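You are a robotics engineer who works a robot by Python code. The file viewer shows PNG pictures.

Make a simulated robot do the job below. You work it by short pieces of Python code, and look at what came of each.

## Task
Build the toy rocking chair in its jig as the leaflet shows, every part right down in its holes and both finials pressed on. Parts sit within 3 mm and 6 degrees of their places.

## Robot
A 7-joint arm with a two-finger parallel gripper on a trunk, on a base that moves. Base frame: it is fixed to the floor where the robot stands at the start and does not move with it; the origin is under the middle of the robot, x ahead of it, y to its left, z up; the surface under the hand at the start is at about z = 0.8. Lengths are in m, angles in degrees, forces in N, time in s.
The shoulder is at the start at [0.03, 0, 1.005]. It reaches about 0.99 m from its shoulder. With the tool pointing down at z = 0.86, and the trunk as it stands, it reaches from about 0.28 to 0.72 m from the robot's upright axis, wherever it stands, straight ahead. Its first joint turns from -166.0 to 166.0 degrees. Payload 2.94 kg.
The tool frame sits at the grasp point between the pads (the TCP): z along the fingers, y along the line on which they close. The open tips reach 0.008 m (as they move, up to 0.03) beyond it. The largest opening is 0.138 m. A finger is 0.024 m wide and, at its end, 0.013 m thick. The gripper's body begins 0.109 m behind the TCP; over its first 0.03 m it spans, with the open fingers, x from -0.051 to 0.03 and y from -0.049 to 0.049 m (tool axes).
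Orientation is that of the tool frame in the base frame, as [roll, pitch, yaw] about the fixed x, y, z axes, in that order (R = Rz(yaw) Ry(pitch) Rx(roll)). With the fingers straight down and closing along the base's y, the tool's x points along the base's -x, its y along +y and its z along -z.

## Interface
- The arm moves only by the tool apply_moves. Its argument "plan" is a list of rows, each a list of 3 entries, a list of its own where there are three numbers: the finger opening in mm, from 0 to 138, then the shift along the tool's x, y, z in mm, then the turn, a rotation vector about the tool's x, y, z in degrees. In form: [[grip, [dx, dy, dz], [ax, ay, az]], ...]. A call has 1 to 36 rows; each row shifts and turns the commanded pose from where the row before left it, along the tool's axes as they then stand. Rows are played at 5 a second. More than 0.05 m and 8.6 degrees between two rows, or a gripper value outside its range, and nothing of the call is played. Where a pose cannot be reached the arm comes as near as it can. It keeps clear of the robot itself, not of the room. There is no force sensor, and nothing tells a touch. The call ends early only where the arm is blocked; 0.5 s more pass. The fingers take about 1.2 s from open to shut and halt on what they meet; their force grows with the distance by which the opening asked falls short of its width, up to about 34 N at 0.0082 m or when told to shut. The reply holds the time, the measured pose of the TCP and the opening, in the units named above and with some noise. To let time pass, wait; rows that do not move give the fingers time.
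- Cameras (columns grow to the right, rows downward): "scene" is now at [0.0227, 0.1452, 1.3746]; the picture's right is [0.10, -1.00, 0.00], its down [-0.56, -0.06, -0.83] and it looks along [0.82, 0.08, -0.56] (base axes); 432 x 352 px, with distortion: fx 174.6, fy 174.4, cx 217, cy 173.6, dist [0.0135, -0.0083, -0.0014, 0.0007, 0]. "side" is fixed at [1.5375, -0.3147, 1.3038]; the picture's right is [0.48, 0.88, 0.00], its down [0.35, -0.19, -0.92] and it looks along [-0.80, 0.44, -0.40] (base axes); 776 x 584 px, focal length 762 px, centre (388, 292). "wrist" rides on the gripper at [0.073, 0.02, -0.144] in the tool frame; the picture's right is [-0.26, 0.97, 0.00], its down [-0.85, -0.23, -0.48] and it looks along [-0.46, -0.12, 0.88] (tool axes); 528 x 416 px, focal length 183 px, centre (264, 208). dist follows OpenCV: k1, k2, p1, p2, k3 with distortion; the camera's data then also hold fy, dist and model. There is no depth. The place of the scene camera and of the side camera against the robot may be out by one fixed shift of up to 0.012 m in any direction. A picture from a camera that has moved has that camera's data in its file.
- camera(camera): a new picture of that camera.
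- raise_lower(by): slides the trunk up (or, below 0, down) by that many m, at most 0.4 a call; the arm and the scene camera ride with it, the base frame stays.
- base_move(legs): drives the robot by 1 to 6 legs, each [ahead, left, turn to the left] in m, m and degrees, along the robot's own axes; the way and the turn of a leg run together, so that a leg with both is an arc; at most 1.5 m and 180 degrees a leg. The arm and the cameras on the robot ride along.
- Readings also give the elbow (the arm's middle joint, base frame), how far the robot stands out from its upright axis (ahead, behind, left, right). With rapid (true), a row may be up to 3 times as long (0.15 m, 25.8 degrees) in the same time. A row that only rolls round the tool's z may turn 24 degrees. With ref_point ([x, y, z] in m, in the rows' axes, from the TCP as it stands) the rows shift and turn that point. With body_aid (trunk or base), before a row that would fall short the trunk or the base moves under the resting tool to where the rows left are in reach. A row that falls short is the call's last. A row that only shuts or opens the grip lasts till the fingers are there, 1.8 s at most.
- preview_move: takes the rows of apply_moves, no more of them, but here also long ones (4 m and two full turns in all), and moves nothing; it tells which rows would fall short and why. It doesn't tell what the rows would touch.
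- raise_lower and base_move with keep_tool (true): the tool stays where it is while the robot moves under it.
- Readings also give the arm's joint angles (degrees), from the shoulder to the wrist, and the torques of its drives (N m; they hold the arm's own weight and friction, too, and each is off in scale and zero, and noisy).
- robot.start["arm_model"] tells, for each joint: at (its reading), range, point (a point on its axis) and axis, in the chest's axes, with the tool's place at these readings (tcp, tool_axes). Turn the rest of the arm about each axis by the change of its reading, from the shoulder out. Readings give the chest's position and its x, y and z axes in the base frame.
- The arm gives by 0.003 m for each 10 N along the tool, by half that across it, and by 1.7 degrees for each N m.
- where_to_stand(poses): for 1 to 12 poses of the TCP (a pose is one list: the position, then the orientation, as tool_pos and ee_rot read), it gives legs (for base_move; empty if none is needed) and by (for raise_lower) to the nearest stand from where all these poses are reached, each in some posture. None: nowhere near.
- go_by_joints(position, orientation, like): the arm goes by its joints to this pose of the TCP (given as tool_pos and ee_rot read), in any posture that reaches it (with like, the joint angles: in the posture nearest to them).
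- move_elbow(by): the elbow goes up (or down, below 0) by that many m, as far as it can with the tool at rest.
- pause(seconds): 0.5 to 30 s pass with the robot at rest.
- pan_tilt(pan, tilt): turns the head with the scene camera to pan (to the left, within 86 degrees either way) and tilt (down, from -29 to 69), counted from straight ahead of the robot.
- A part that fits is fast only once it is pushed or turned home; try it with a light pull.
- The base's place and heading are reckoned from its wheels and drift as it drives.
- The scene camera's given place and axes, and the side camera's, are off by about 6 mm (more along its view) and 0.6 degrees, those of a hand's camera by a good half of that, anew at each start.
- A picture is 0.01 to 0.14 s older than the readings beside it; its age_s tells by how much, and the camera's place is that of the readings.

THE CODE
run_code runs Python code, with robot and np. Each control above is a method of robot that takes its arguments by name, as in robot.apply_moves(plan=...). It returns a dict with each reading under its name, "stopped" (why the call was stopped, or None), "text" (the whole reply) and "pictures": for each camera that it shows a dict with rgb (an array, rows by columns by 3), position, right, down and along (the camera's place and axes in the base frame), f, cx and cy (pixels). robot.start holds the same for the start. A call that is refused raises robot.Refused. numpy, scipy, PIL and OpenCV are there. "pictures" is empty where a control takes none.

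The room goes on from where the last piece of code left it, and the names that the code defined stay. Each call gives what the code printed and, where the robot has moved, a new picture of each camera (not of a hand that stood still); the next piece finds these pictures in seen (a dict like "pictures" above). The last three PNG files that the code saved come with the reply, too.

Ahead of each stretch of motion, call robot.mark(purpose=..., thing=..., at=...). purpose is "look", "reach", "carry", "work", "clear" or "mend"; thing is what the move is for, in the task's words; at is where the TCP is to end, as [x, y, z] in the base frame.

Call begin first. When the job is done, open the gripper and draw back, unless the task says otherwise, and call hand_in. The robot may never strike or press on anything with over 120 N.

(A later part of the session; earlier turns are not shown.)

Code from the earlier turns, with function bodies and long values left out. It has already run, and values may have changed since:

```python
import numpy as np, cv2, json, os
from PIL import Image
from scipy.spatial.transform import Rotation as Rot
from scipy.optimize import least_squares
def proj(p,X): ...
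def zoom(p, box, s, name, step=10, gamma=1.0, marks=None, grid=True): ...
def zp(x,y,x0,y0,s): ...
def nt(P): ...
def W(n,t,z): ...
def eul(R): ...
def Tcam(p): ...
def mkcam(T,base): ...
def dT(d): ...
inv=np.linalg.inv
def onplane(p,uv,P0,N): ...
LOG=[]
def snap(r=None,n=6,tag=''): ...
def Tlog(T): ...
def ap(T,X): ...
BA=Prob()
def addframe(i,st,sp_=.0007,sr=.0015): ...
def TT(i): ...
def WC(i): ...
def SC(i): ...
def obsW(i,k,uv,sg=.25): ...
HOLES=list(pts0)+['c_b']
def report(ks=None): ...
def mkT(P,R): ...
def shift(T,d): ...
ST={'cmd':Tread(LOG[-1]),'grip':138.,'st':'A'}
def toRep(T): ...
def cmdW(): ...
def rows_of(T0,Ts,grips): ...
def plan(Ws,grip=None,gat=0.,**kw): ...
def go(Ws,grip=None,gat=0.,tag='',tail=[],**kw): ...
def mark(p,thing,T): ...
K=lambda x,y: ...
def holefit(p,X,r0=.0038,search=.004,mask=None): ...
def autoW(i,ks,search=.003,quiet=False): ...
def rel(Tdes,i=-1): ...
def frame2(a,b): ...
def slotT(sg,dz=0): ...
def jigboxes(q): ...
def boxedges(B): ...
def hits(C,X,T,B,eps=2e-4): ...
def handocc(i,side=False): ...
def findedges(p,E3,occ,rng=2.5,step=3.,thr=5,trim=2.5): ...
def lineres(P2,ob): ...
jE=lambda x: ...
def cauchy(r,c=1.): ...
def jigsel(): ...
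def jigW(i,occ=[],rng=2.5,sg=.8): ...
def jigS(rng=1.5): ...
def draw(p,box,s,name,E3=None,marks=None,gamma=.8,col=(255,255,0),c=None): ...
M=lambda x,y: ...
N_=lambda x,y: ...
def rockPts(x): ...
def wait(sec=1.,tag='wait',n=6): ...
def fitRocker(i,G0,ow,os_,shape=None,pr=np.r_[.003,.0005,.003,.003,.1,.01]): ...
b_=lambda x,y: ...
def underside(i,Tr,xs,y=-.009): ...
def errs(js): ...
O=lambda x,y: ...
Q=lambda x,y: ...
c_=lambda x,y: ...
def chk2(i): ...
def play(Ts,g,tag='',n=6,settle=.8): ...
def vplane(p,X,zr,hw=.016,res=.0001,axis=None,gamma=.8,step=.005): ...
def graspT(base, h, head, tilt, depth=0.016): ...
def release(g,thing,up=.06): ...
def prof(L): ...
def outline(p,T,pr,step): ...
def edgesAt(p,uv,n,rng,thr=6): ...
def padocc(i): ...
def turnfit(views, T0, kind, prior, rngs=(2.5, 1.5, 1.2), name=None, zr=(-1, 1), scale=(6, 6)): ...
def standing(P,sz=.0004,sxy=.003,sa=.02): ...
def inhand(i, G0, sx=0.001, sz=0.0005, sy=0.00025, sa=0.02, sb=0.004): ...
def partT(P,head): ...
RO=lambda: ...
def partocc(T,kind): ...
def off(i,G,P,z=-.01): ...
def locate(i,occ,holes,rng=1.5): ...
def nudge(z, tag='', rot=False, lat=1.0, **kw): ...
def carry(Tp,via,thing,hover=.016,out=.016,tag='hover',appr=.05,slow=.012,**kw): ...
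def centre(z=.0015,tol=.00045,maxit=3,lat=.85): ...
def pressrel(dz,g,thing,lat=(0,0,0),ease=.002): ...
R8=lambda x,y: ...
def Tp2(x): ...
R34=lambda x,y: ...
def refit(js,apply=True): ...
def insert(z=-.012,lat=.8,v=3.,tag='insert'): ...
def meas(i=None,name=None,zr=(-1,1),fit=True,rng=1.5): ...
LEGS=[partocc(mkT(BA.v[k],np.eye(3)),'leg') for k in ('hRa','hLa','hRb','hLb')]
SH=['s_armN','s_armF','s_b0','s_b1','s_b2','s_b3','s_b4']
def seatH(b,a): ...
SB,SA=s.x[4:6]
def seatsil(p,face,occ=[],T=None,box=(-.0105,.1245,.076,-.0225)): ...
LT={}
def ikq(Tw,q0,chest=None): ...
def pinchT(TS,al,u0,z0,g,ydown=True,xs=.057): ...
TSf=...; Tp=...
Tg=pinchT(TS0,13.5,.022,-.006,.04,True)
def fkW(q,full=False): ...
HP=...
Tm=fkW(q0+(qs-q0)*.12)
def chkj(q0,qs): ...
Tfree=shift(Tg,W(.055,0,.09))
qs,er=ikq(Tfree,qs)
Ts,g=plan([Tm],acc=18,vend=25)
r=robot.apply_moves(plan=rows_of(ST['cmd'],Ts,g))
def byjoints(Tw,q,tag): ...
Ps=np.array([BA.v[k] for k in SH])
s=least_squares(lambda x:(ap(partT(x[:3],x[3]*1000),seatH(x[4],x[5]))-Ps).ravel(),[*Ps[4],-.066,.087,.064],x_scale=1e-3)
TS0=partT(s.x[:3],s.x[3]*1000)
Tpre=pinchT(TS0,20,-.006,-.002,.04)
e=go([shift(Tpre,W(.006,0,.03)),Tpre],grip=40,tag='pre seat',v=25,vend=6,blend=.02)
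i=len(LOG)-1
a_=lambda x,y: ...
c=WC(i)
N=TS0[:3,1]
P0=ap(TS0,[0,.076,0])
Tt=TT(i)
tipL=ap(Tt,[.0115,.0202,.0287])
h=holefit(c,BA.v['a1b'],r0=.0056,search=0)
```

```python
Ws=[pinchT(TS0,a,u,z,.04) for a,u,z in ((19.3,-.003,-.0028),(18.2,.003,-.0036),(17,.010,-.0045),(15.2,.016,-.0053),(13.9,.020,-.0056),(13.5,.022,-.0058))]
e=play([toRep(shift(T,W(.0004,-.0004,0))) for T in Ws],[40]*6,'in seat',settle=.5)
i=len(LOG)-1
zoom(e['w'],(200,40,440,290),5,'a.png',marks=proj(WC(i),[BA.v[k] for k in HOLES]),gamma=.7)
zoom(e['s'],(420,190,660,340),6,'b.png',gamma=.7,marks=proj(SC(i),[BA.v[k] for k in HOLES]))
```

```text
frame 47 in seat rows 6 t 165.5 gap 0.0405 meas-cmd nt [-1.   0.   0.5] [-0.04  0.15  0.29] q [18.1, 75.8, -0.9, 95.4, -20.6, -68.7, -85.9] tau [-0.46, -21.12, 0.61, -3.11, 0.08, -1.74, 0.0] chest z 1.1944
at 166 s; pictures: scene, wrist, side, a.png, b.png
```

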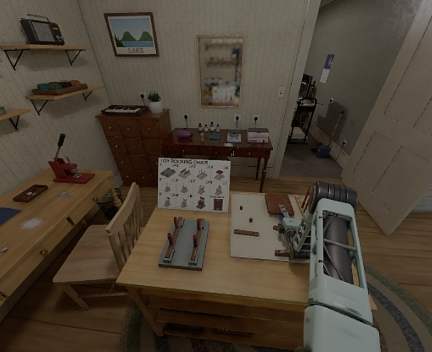

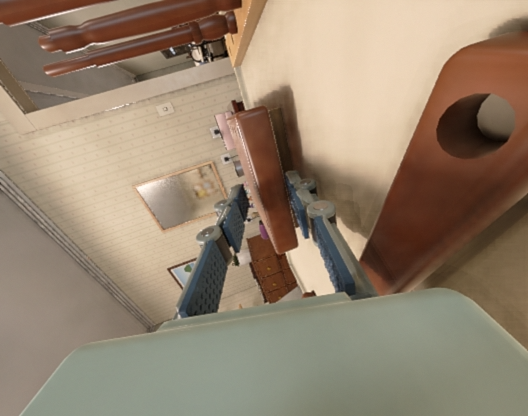

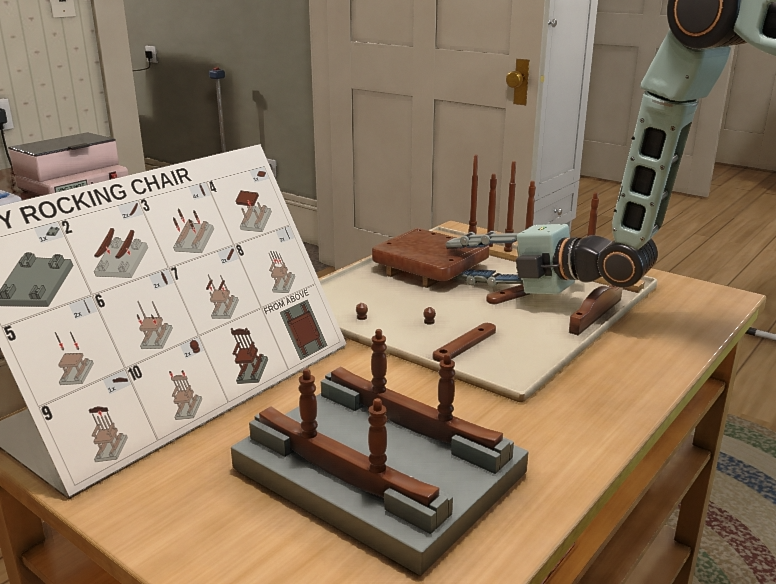

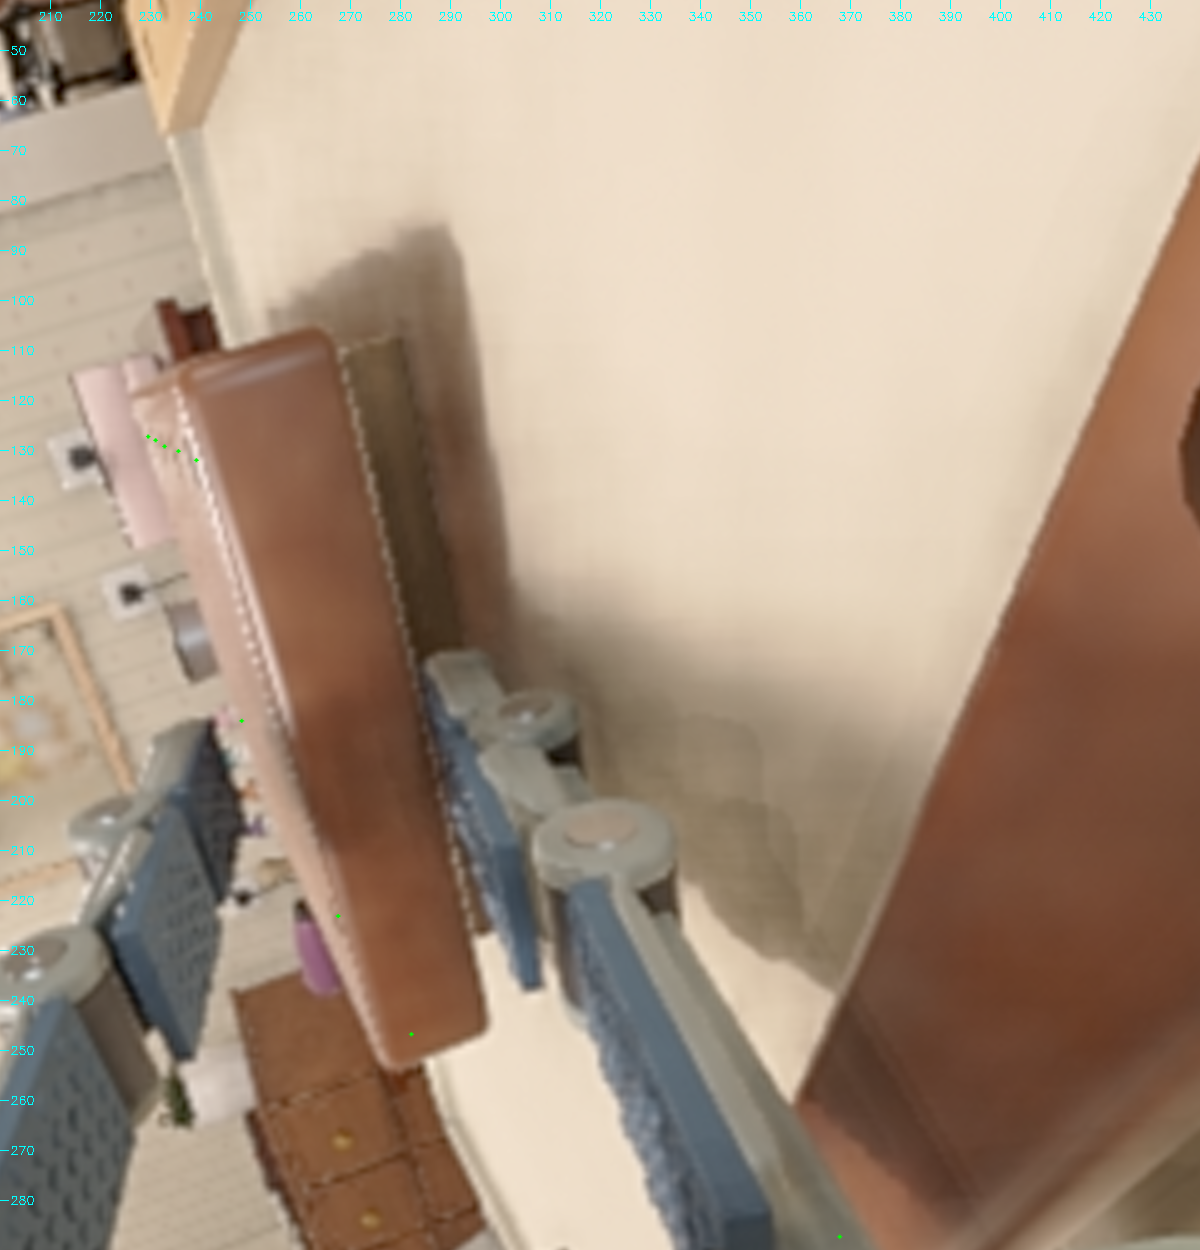

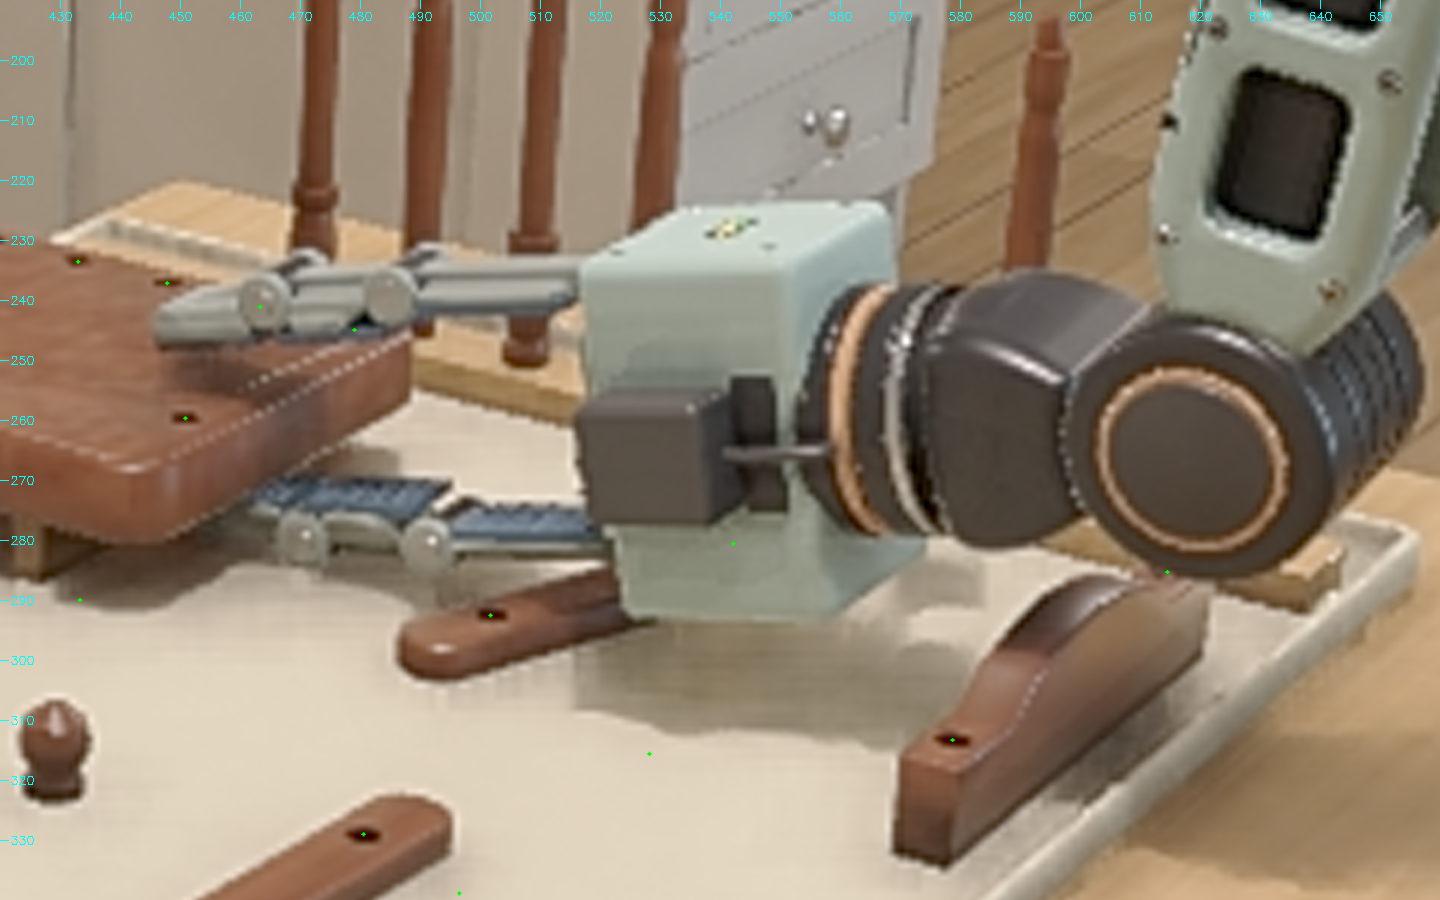

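```python
T0_=cmdW(); mark('carry','seat',Tp)
Ts=[ST['cmd']]+[toRep(shift(T0_,W(-.002*min(1,z/.025),0,z))) for z in (.003,.008,.015,.023,.031,.037,.040)]
e=play(Ts,[0]*len(Ts),'lift seat',settle=.6)
i=len(LOG)-1
zoom(e['w'],(200,40,440,290),5,'a.png',gamma=.7)
zoom(e['s'],(350,170,590,320),6,'b.png',gamma=.7)
```

```text
frame 48 lift seat rows 8 t 168.6 gap 0.0239 meas-cmd nt [-0.9 -0.2  0.8] [-0.08 -0.36  0.13] q [18.4, 69.4, -0.6, 100.0, -21.1, -66.3, -85.4] tau [-0.54, -22.94, 1.16, -4.7, 0.19, -2.79, 0.09] chest z 1.1939
at 169 s; pictures: scene, wrist, side, a.png, b.png
```

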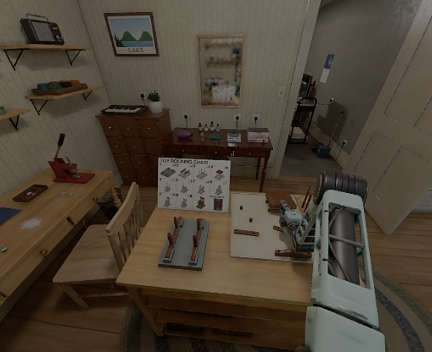

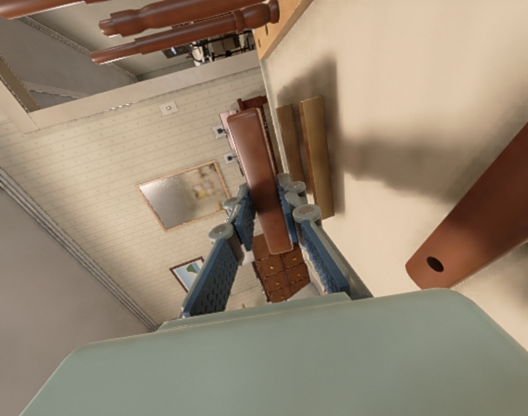

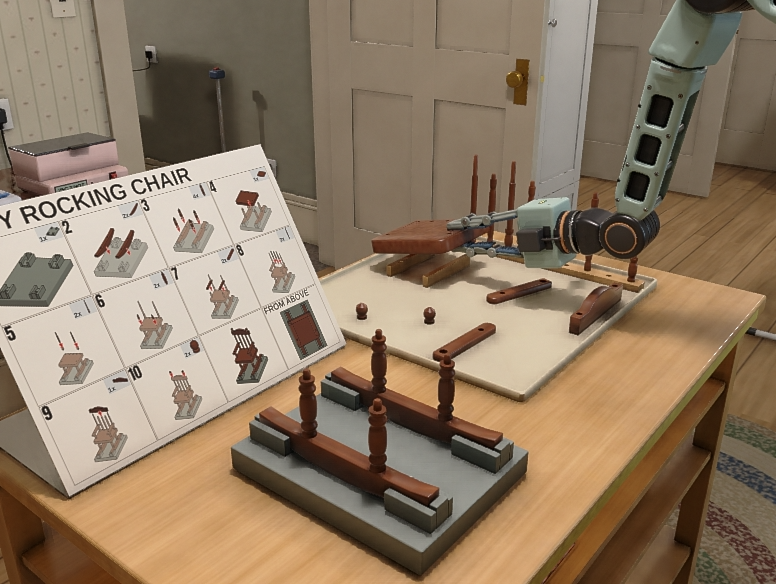

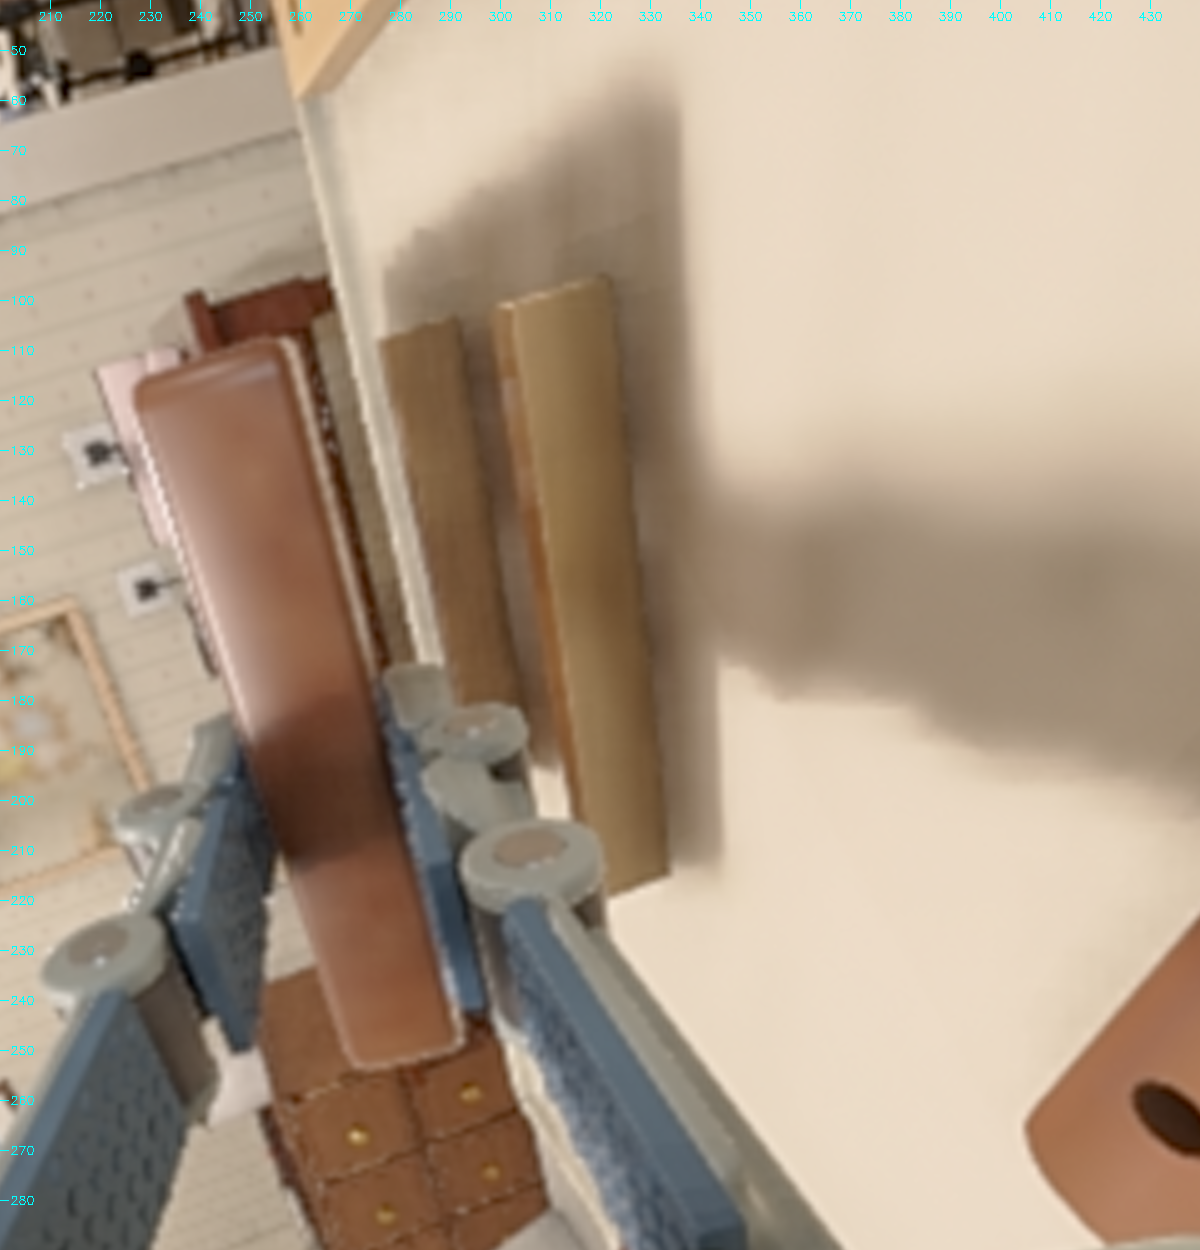

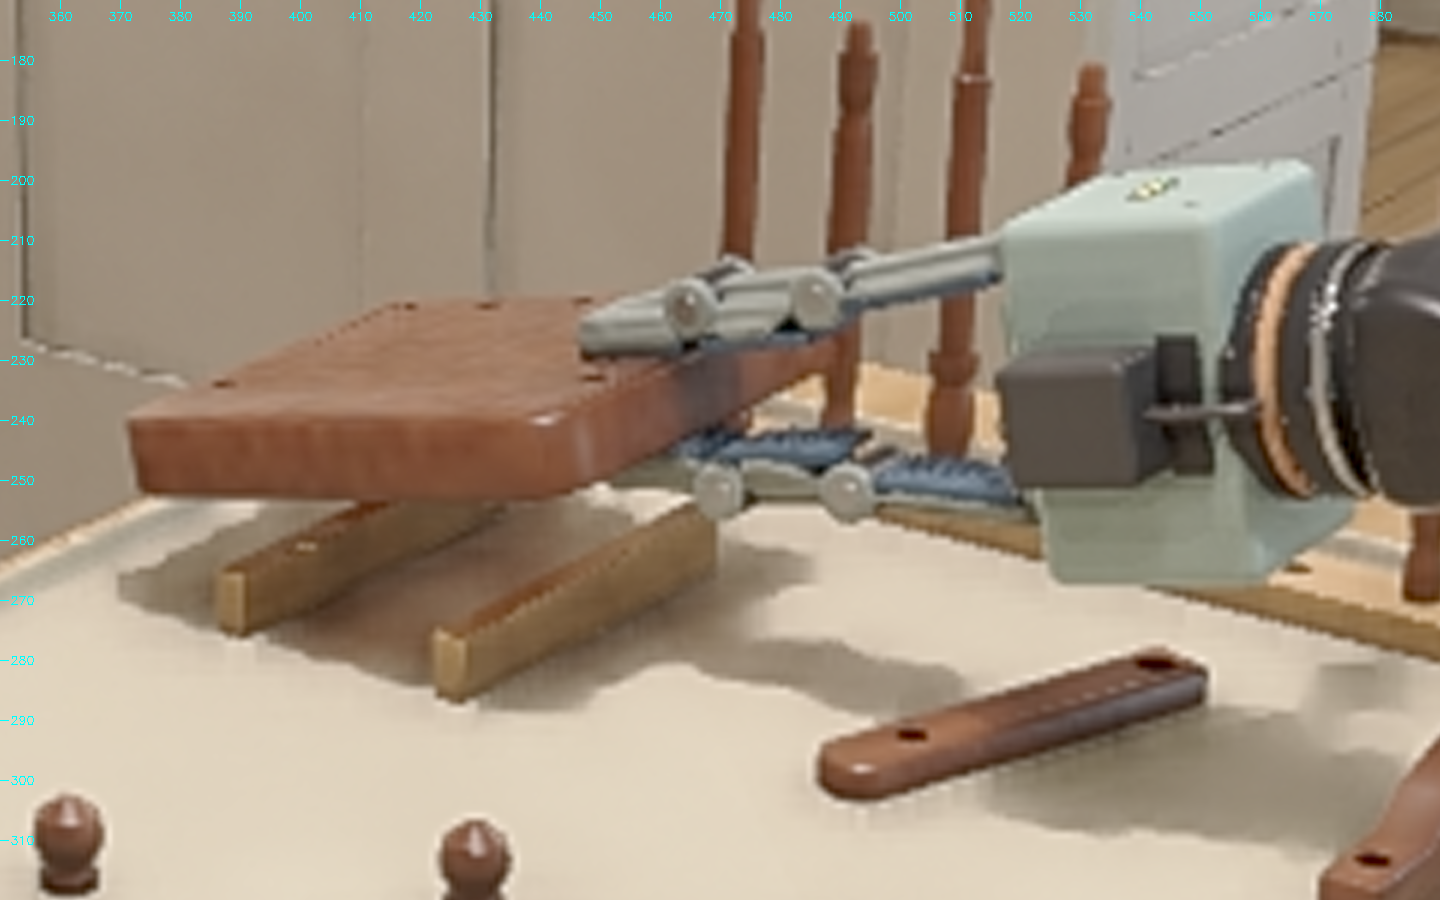

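```python
from scipy.spatial import ConvexHull
def seatcloud(sh):
    xb,xf,w,th,rf,rb,re=sh; P=[]
    for cx,cy,rc,a0 in ((xf-rf,w-rf,rf,0),(xb+rb,w-rb,rb,90),(xb+rb,-w+rb,rb,180),(xf-rf,-w+rf,rf,270)):
        a=np.radians(a0+np.linspace(0,90,7))
        for b in np.radians(np.linspace(0,90,4)):
            rr=rc-re+re*np.cos(b)
            for z in (-re+re*np.sin(b),-th+re-re*np.sin(b)): P.append(np.c_[cx+rr*np.cos(a),cy+rr*np.sin(a),np.full(7,z)])
    return np.concatenate(P)
def hullobs(p,T,cloud,occ,rng,step=3.):
    X=ap(T,cloud); uv=proj(p,X); h=ConvexHull(uv).vertices; a=h; b=np.roll(h,-1); L=np.linalg.norm(uv[b]-uv[a],axis=1); S=np.r_[0,np.cumsum(L)]
    ss=np.arange(0,S[-1],step); k=np.searchsorted(S,ss,side='right')-1; f=(ss-S[k])/L[k]
    Xs=X[a[k]]*(1-f[:,None])+X[b[k]]*f[:,None]; t=(uv[b[k]]-uv[a[k]])/L[k][:,None]; n=np.c_[t[:,1],-t[:,0]]; u=proj(p,Xs)
    if np.mean(np.sum(n*(u-uv.mean(0)),1))<0: n=-n
    oo,ok,gm=edgesAt(p,u,n,rng,8); ok&=(u.min(1)>4)&(u[:,0]<p['rgb'].shape[1]-5)&(u[:,1]<p['rgb'].shape[0]-5)
    for To,B in occ: ok&=~hits(p['position'],Xs,To,B)
    return dict(p=p,a=a[k][ok],b=b[k][ok],f=f[ok],uv=(u+oo[:,None]*n)[ok],n=n[ok])
def hullres(o,T,cloud):
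    X=ap(T,cloud[o['a']]*(1-o['f'][:,None])+cloud[o['b']]*o['f'][:,None]); return np.sum((proj(o['p'],X)-o['uv'])*o['n'],1)
sh=np.array([-.012,.126,.076,.024,.014,.004,.002])
views=[(WC(j),[padocc(j)]) for j in (2,3,4,11,12,18,19,24,25,34,39,40,45,46,47)]+[(SC(20),[])]
for it in range(3):
    O_=[hullobs(p,TS0,seatcloud(sh),oc,2 if it==0 else 1.3) for p,oc in views]
    def f(x): 
        c=seatcloud(x[:7]); return np.concatenate([cauchy(hullres(o,TS0,c)+x[7]*1000,.4) for o in O_]+[(x[:7]-sh)/.005])
    s=least_squares(f,np.r_[sh,0],x_scale=1e-3); sh=s.x[:7]; print((s.x*1000).round(2))
SEATC=seatcloud(sh); SHP=seatH(SB,SA)
def holeT(p,T,Xl,r0=.0038,search=.002):
    q=mkcam(inv(T)@Tcam(p),p); return holefit(q,Xl,r0,search)
def seatfit(i,G0,holes=range(7),prior=np.r_[.003,.003,.0006,.01,.005,.03],rngs=(3,1.5,1.2),name=None,Ga=None,wocc=[],socc=[]):
    G=G0.copy(); Tt=TT(i); Ga=G0 if Ga is None else Ga; sc_=SC(i); pc=mkT([.057,.065,-.012],np.eye(3))
    for rng in rngs:
        O_=[hullobs(WC(i),Tt@G,SEATC,[padocc(i)]+wocc,rng,2),hullobs(sc_,Tt@G,SEATC,[padocc(i)]+socc,rng,3)]
        Hs=[]
        for k in holes:
            if hits(sc_['position'],ap(Tt@G,SHP[k:k+1]),*padocc(i)).any(): continue
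            h=holeT(sc_,Tt@G,SHP[k],search=.004 if rng>2 else .001)
            if h and h['rms']<.35: Hs.append((k,h['uv']))
        def f(x):
            Gn=G@dT(x[:6]); r=[cauchy(hullres(o,Tt@Gn,SEATC)+x[6+j]*1000,.4)/.8 for j,o in enumerate(O_)]
            r+=[cauchy(proj(sc_,ap(Tt@Gn,SHP[k]))-u,.3)/.15 for k,u in Hs]
            return np.concatenate(r+[Tlog(inv(Ga@pc)@Gn@pc)/prior,(x[6:]*1000-.15)/.2])
        s=least_squares(f,np.zeros(8),x_scale=1e-3); G=G@dT(s.x[:6])
    print('seatfit',[len(o['a']) for o in O_],[(k,(proj(sc_,ap(Tt@G,SHP[k]))-u).round(1).tolist()) for k,u in Hs],'sd',(np.sqrt(np.diag(np.linalg.inv(s.jac.T@s.jac)))[:6]*1000).round(2),'d',(Tlog(inv(Ga@pc)@G@pc)*1000).round(1))
    if name:
        ims=[]
        for o in O_:
            u=proj(o['p'],ap(Tt@G,SEATC)); lo=u.min(0)-14; hi=u.max(0)+14; sc=min(12,900/(hi[1]-lo[1]),1000/(hi[0]-lo[0])); box=[int(v) for v in (*lo,*hi)]
            c=zoom(o['p'],box,sc,None,gamma=.75,marks=o['uv']); cv2.polylines(c,[((u[ConvexHull(u).vertices]-box[:2])*sc*16).astype(np.int32)],True,(255,255,0),1,cv2.LINE_AA,4); ims.append(c)
        Hm=max(c.shape[0] for c in ims); Image.fromarray(np.hstack([np.pad(c,((0,Hm-c.shape[0]),(0,6),(0,0))) for c in ims])).save(name)
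    return G
Th=pinchT(TS0,0,.021,0,.024); Gs0=inv(Th)@TS0
autoW(i,['a1s'],quiet=True); BA.solve(['f%d'%i])
Gs=seatfit(i,Gs0,name='a.png'); print(Gs.round(4))
```

```text
[-1.3140e+01  1.2658e+02  7.7740e+01  2.5040e+01  1.6590e+01  7.7800e+00
  3.4000e+00 -1.0000e-01]
[-1.3240e+01  1.2664e+02  7.7790e+01  2.5230e+01  1.6720e+01  9.3600e+00
  3.4600e+00 -1.2000e-01]
[-1.3240e+01  1.2662e+02  7.7780e+01  2.5290e+01  1.6680e+01  9.4800e+00
  3.4700e+00 -1.2000e-01]
seatfit [99, 51] [(1, [0.0, 0.0]), (3, [0.0, -0.1]), (4, [-1.0, 0.2])] sd [0.2  0.22 0.16 2.25 2.04 2.58] d [ -0.4   5.1   0.1 -13.9  -0.8   1.7]
[[-1.000e+00  1.700e-03  8.000e-04  5.730e-02]
 [-7.000e-04  1.390e-02 -9.999e-01 -1.300e-02]
 [-1.700e-03 -9.999e-01 -1.390e-02  7.850e-02]
 [ 0.000e+00  0.000e+00  0.000e+00  1.000e+00]]
at 169 s; pictures: a.png
```

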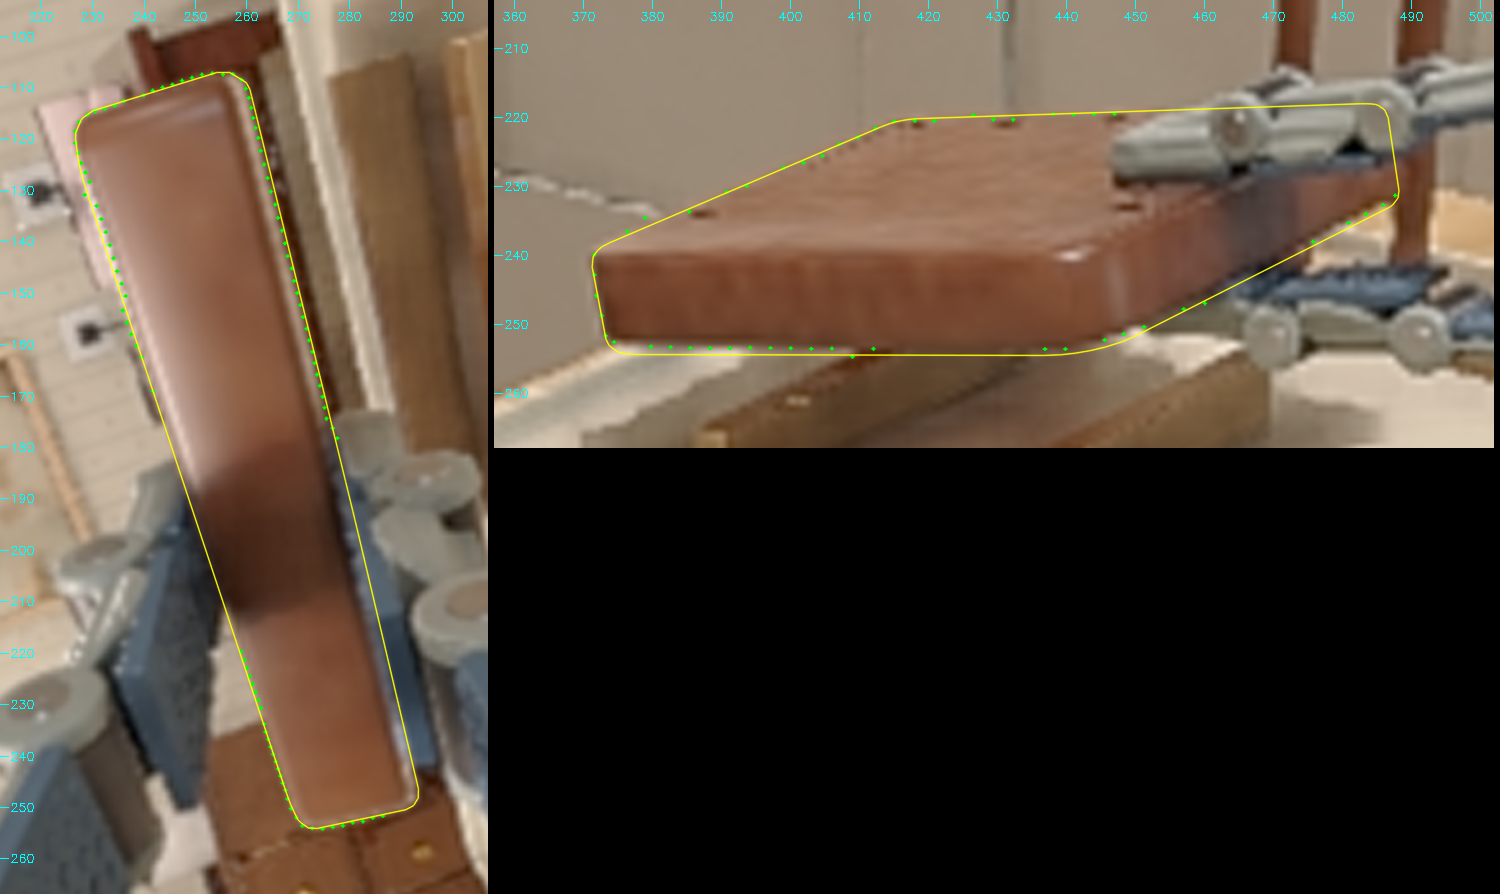

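```python
import inspect
print(len(LOG), ST['grip'], np.round(cmdW(),4))
```

```text
49 0 [[-0.4047  0.2135 -0.8892  0.5677]
 [ 0.9144  0.0945 -0.3935  0.369 ]
 [ 0.     -0.9724 -0.2334  0.8858]
 [ 0.      0.      0.      1.    ]]
at 169 s; pictures: none, as the robot has not moved
```

```python
i=48
Image.fromarray(np.hstack([cv2.resize(seen['side']['rgb'],(1035,779),interpolation=cv2.INTER_CUBIC), cv2.resize(seen['wrist']['rgb'],(989,779),interpolation=cv2.INTER_CUBIC)])).save('a.png')
print('Gs',Gs.round(4)); print('TSf',TSf.round(4)); print('seat now',nt((TT(48)@Gs)[:3,3]),nt(cmdW()[:3,3]))
print(HP)
print(LT.keys() if hasattr(LT,'keys') else LT)
print(LEGS[0] if len(LEGS) else None, RO())
print(SHP.round(4), SEATC.round(4))
```

```text
e-02  7.850e-02]
 [ 0.000e+00  0.000e+00  0.000e+00  1.000e+00]]
TSf [[ 0.9187 -0.3949  0.      0.8948]
 [ 0.3949  0.9187  0.     -0.0156]
 [ 0.      0.      1.      0.9452]
 [ 0.      0.      0.      1.    ]]
seat now [0.58486583 0.17600701 0.87913777] [0.66644423 0.11944053 0.88581517]
[[-0.015 -0.04   0.03 ]
 [-0.015  0.04   0.03 ]
 [ 0.015 -0.04   0.03 ]
 [ 0.015  0.04   0.03 ]
 [-0.051 -0.049 -0.11 ]
 [-0.051 -0.049 -0.18 ]
 [-0.051  0.049 -0.11 ]
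 [-0.051  0.049 -0.18 ]
 [ 0.095 -0.049 -0.11 ]
 [ 0.095 -0.049 -0.18 ]
 [ 0.095  0.049 -0.11 ]
 [ 0.095  0.049 -0.18 ]
 [-0.055 -0.055 -0.272]
 [-0.055  0.055 -0.272]
 [ 0.055 -0.055 -0.272]
 [ 0.055  0.055 -0.272]]
dict_keys(['hRa', 'hRb', 'hLa', 'hLb'])
(array([[ 1.        ,  0.        ,  0.        ,  0.92750465],
       [ 0.        ,  1.        ,  0.        , -0.06172689],
       [ 0.        ,  0.        ,  1.        ,  0.85724114],
       [ 0.        ,  0.        ,  0.        ,  1.        ]]), [((np.float64(-0.010249999999999999), np.float64(-0.010249999999999999), np.float64(-0.012)), (np.float64(0.010249999999999999), np.float64(0.010249999999999999), np.float64(0.07600000000000008)))]) [(array([[ 0.91867649, -0.39501077,  0.        ,  0.92535129],
       [ 0.39501077,  0.91867649,  0.        ,  0.05744474],
       [ 0.        ,  0.        ,  1.        ,  0.85678861],
       [ 0.        ,  0.        ,  0.        ,  1.        ]]), [((-0.112, -0.011, -0.03), (0.112, 0.011, 0.008))]), (array([[ 0.91867649, -0.39501077,  0.        ,  0.96879449],
       [ 0.39501077,  0.91867649,  0.        , -0.0435911 ],
       [ 0.        ,  0.        ,  1.        ,  0.85678861],
       [ 0.        ,  0.        ,  0.        ,  1.        ]]), [((-0.112, -0.011, -0.03), (0.112, 0.011, 0.008))])]
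[[ 0.0868 -0.0638  0.    ]
 [ 0.0868  0.0638  0.    ]
 [ 0.     -0.0638  0.    ]
 [ 0.     -0.0319  0.    ]
 [ 0.      0.      0.    ]
 [ 0.      0.0319  0.    ]
 [ 0.      0.0638  0.    ]] [[ 0.1266  0.0611 -0.0035]
 [ 0.1261  0.0654 -0.0035]
 [ 0.1244  0.0694 -0.0035]
 [ 0.1217  0.0729 -0.0035]
 [ 0.1183  0.0755 -0.0035]
 [ 0.1143  0.0772 -0.0035]
 [ 0.1099  0.0778 -0.0035]
 [ 0.1266  0.0611 -0.0218]
 [ 0.1261  0.0654 -0.0218]
 [ 0.1244  0.0694 -0.0218]
 [ 0.1217  0.0729 -0.0218]
 [ 0.1183  0.0755 -0.0218]
 [ 0.1143  0.0772 -0.0218]
 [ 0.1099  0.0778 -0.0218]
 [ 0.1262  0.0611 -0.0017]
 [ 0.1256  0.0653 -0.0017]
 [ 0.124   0.0692 -0.0017]
 [ 0.1214  0.0726 -0.0017]
 [ 0.118   0.0751 -0.0017]
 [ 0.1141  0.0768 -0.0017]
 [ 0.1099  0.0773 -0.0017]
 [ 0.1262  0.0611 -0.0236]
 [ 0.1256  0.0653 -0.0236]
 [ 0.124   0.0692 -0.0236]
 [ 0.1214  0.0726 -0.0236]
 [ 0.118   0.0751 -0.0236]
 [ 0.1141  0.0768 -0.0236]
 [ 0.1099  0.0773 -0.0236]
 [ 0.1249  0.0611 -0.0005]
 [ 0.1244  0.065  -0.0005]
 [ 0.1229  0.0686 -0.0005]
 [ 0.1205  0.0717 -0.0005]
 [ 0.1174  0.074  -0.0005]
 [ 0.1138  0.0755 -0.0005]
 [ 0.1099  0.076  -0.0005]
 [ 0.1249  0.0611 -0.0248]
 [ 0.1244  0.065  -0.0248]
 [ 0.1229  0.0686 -0.0248]
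 [ 0.1205  0.0717 -0.0248]
 [ 0.1174  0.074  -0.0248]
 [ 0.1138  0.0755 -0.0248]
 [ 0.1099  0.076  -0.0248]
 [ 0.1232  0.0611  0.    ]
 [ 0.1227  0.0645  0.    ]
 [ 0.1214  0.0677  0.    ]
 [ 0.1193  0.0704  0.    ]
 [ 0.1165  0.0725  0.    ]
 [ 0.1134  0.0739  0.    ]
 [ 0.1099  0.0743  0.    ]
 [ 0.1232  0.0611 -0.0253]
 [ 0.1227  0.0645 -0.0253]
 [ 0.1214  0.0677 -0.0253]
 [ 0.1193  0.0704 -0.0253]
 [ 0.1165  0.0725 -0.0253]
 [ 0.1134  0.0739 -0.0253]
 [ 0.1099  0.0743 -0.0253]
 [-0.0038  0.0778 -0.0035]
 [-0.0062  0.0775 -0.0035]
 [-0.0085  0.0765 -0.0035]
 [-0.0105  0.075  -0.0035]
 [-0.012   0.073  -0.0035]
 [-0.0129  0.0708 -0.0035]
 [-0.0132  0.0683 -0.0035]
 [-0.0038  0.0778 -0.0218]
 [-0.0062  0.0775 -0.0218]
 [-0.0085  0.0765 -0.0218]
 [-0.0105  0.075  -0.0218]
 [-0.012   0.073  -0.0218]
 [-0.0129  0.0708 -0.0218]
 [-0.0132  0.0683 -0.0218]
 [-0.0038  0.0773 -0.0017]
 [-0.0061  0.077  -0.0017]
 [-0.0083  0.0761 -0.0017]
 [-0.0101  0.0747 -0.0017]
 [-0.0116  0.0728 -0.0017]
 [-0.0125  0.0706 -0.0017]
 [-0.0128  0.0683 -0.0017]
 [-0.0038  0.0773 -0.0236]
 [-0.0061  0.077  -0.0236]
 [-0.0083  0.0761 -0.0236]
 [-0.0101  0.0747 -0.0236]
 [-0.0116  0.0728 -0.0236]
 [-0.0125  0.0706 -0.0236]
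 [-0.0128  0.0683 -0.0236]
 [-0.0038  0.076  -0.0005]
 [-0.0058  0.0758 -0.0005]
 [-0.0076  0.075  -0.0005]
 [-0.0092  0.0738 -0.0005]
 [-0.0105  0.0722 -0.0005]
 [-0.0112  0.0703 -0.0005]
 [-0.0115  0.0683 -0.0005]
 [-0.0038  0.076  -0.0248]
 [-0.0058  0.0758 -0.0248]
 [-0.0076  0.075  -0.0248]
 [-0.0092  0.0738 -0.0248]
 [-0.0105  0.0722 -0.0248]
 [-0.0112  0.0703 -0.0248]
 [-0.0115  0.0683 -0.0248]
 [-0.0038  0.0743  0.    ]
 [-0.0053  0.0741  0.    ]
 [-0.0068  0.0735  0.    ]
 [-0.008   0.0726  0.    ]
 [-0.009   0.0713  0.    ]
 [-0.0096  0.0699  0.    ]
 [-0.0098  0.0683  0.    ]
 [-0.0038  0.0743 -0.0253]
 [-0.0053  0.0741 -0.0253]
 [-0.0068  0.0735 -0.0253]
 [-0.008   0.0726 -0.0253]
 [-0.009   0.0713 -0.0253]
 [-0.0096  0.0699 -0.0253]
 [-0.0098  0.0683 -0.0253]
 [-0.0132 -0.0683 -0.0035]
 [-0.0129 -0.0708 -0.0035]
 [-0.012  -0.073  -0.0035]
 [-0.0105 -0.075  -0.0035]
 [-0.0085 -0.0765 -0.0035]
 [-0.0062 -0.0775 -0.0035]
 [-0.0038 -0.0778 -0.0035]
 [-0.0132 -0.0683 -0.0218]
 [-0.0129 -0.0708 -0.0218]
 [-0.012  -0.073  -0.0218]
 [-0.0105 -0.075  -0.0218]
 [-0.0085 -0.0765 -0.0218]
 [-0.0062 -0.0775 -0.0218]
 [-0.0038 -0.0778 -0.0218]
 [-0.0128 -0.0683 -0.0017]
 [-0.0125 -0.0706 -0.0017]
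 [-0.0116 -0.0728 -0.0017]
 [-0.0101 -0.0747 -0.0017]
 [-0.0083 -0.0761 -0.0017]
 [-0.0061 -0.077  -0.0017]
 [-0.0038 -0.0773 -0.0017]
 [-0.0128 -0.0683 -0.0236]
 [-0.0125 -0.0706 -0.0236]
 [-0.0116 -0.0728 -0.0236]
 [-0.0101 -0.0747 -0.0236]
 [-0.0083 -0.0761 -0.0236]
 [-0.0061 -0.077  -0.0236]
 [-0.0038 -0.0773 -0.0236]
 [-0.0115 -0.0683 -0.0005]
 [-0.0112 -0.0703 -0.0005]
 [-0.0105 -0.0722 -0.0005]
 [-0.0092 -0.0738 -0.0005]
 [-0.0076 -0.075  -0.0005]
 [-0.0058 -0.0758 -0.0005]
 [-0.0038 -0.076  -0.0005]
 [-0.0115 -0.0683 -0.0248]
 [-0.0112 -0.0703 -0.0248]
 [-0.0105 -0.0722 -0.0248]
 [-0.0092 -0.0738 -0.0248]
 [-0.0076 -0.075  -0.0248]
 [-0.0058 -0.0758 -0.0248]
 [-0.0038 -0.076  -0.0248]
 [-0.0098 -0.0683  0.    ]
 [-0.0096 -0.0699  0.    ]
 [-0.009  -0.0713  0.    ]
 [-0.008  -0.0726  0.    ]
 [-0.0068 -0.0735  0.    ]
 [-0.0053 -0.0741  0.    ]
 [-0.0038 -0.0743  0.    ]
 [-0.0098 -0.0683 -0.0253]
 [-0.0096 -0.0699 -0.0253]
 [-0.009  -0.0713 -0.0253]
 [-0.008  -0.0726 -0.0253]
 [-0.0068 -0.0735 -0.0253]
 [-0.0053 -0.0741 -0.0253]
 [-0.0038 -0.0743 -0.0253]
 [ 0.1099 -0.0778 -0.0035]
 [ 0.1143 -0.0772 -0.0035]
 [ 0.1183 -0.0755 -0.0035]
 [ 0.1217 -0.0729 -0.0035]
 [ 0.1244 -0.0694 -0.0035]
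 [ 0.1261 -0.0654 -0.0035]
 [ 0.1266 -0.0611 -0.0035]
 [ 0.1099 -0.0778 -0.0218]
 [ 0.1143 -0.0772 -0.0218]
 [ 0.1183 -0.0755 -0.0218]
 [ 0.1217 -0.0729 -0.0218]
 [ 0.1244 -0.0694 -0.0218]
 [ 0.1261 -0.0654 -0.0218]
 [ 0.1266 -0.0611 -0.0218]
 [ 0.1099 -0.0773 -0.0017]
 [ 0.1141 -0.0768 -0.0017]
 [ 0.118  -0.0751 -0.0017]
 [ 0.1214 -0.0726 -0.0017]
 [ 0.124  -0.0692 -0.0017]
 [ 0.1256 -0.0653 -0.0017]
 [ 0.1262 -0.0611 -0.0017]
 [ 0.1099 -0.0773 -0.0236]
 [ 0.1141 -0.0768 -0.0236]
 [ 0.118  -0.0751 -0.0236]
 [ 0.1214 -0.0726 -0.0236]
 [ 0.124  -0.0692 -0.0236]
 [ 0.1256 -0.0653 -0.0236]
 [ 0.1262 -0.0611 -0.0236]
 [ 0.1099 -0.076  -0.0005]
 [ 0.1138 -0.0755 -0.0005]
 [ 0.1174 -0.074  -0.0005]
 [ 0.1205 -0.0717 -0.0005]
 [ 0.1229 -0.0686 -0.0005]
 [ 0.1244 -0.065  -0.0005]
 [ 0.1249 -0.0611 -0.0005]
 [ 0.1099 -0.076  -0.0248]
 [ 0.1138 -0.0755 -0.0248]
 [ 0.1174 -0.074  -0.0248]
 [ 0.1205 -0.0717 -0.0248]
 [ 0.1229 -0.0686 -0.0248]
 [ 0.1244 -0.065  -0.0248]
 [ 0.1249 -0.0611 -0.0248]
 [ 0.1099 -0.0743  0.    ]
 [ 0.1134 -0.0739  0.    ]
 [ 0.1165 -0.0725  0.    ]
 [ 0.1193 -0.0704  0.    ]
 [ 0.1214 -0.0677  0.    ]
 [ 0.1227 -0.0645  0.    ]
 [ 0.1232 -0.0611  0.    ]
 [ 0.1099 -0.0743 -0.0253]
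 [ 0.1134 -0.0739 -0.0253]
 [ 0.1165 -0.0725 -0.0253]
 [ 0.1193 -0.0704 -0.0253]
 [ 0.1214 -0.0677 -0.0253]
 [ 0.1227 -0.0645 -0.0253]
 [ 0.1232 -0.0611 -0.0253]]
at 169 s; pictures: none, as the robot has not moved
```

View a.png

```text
The path a.png is not an absolute path, it should start with `/`. Maybe you meant /a.png?
```

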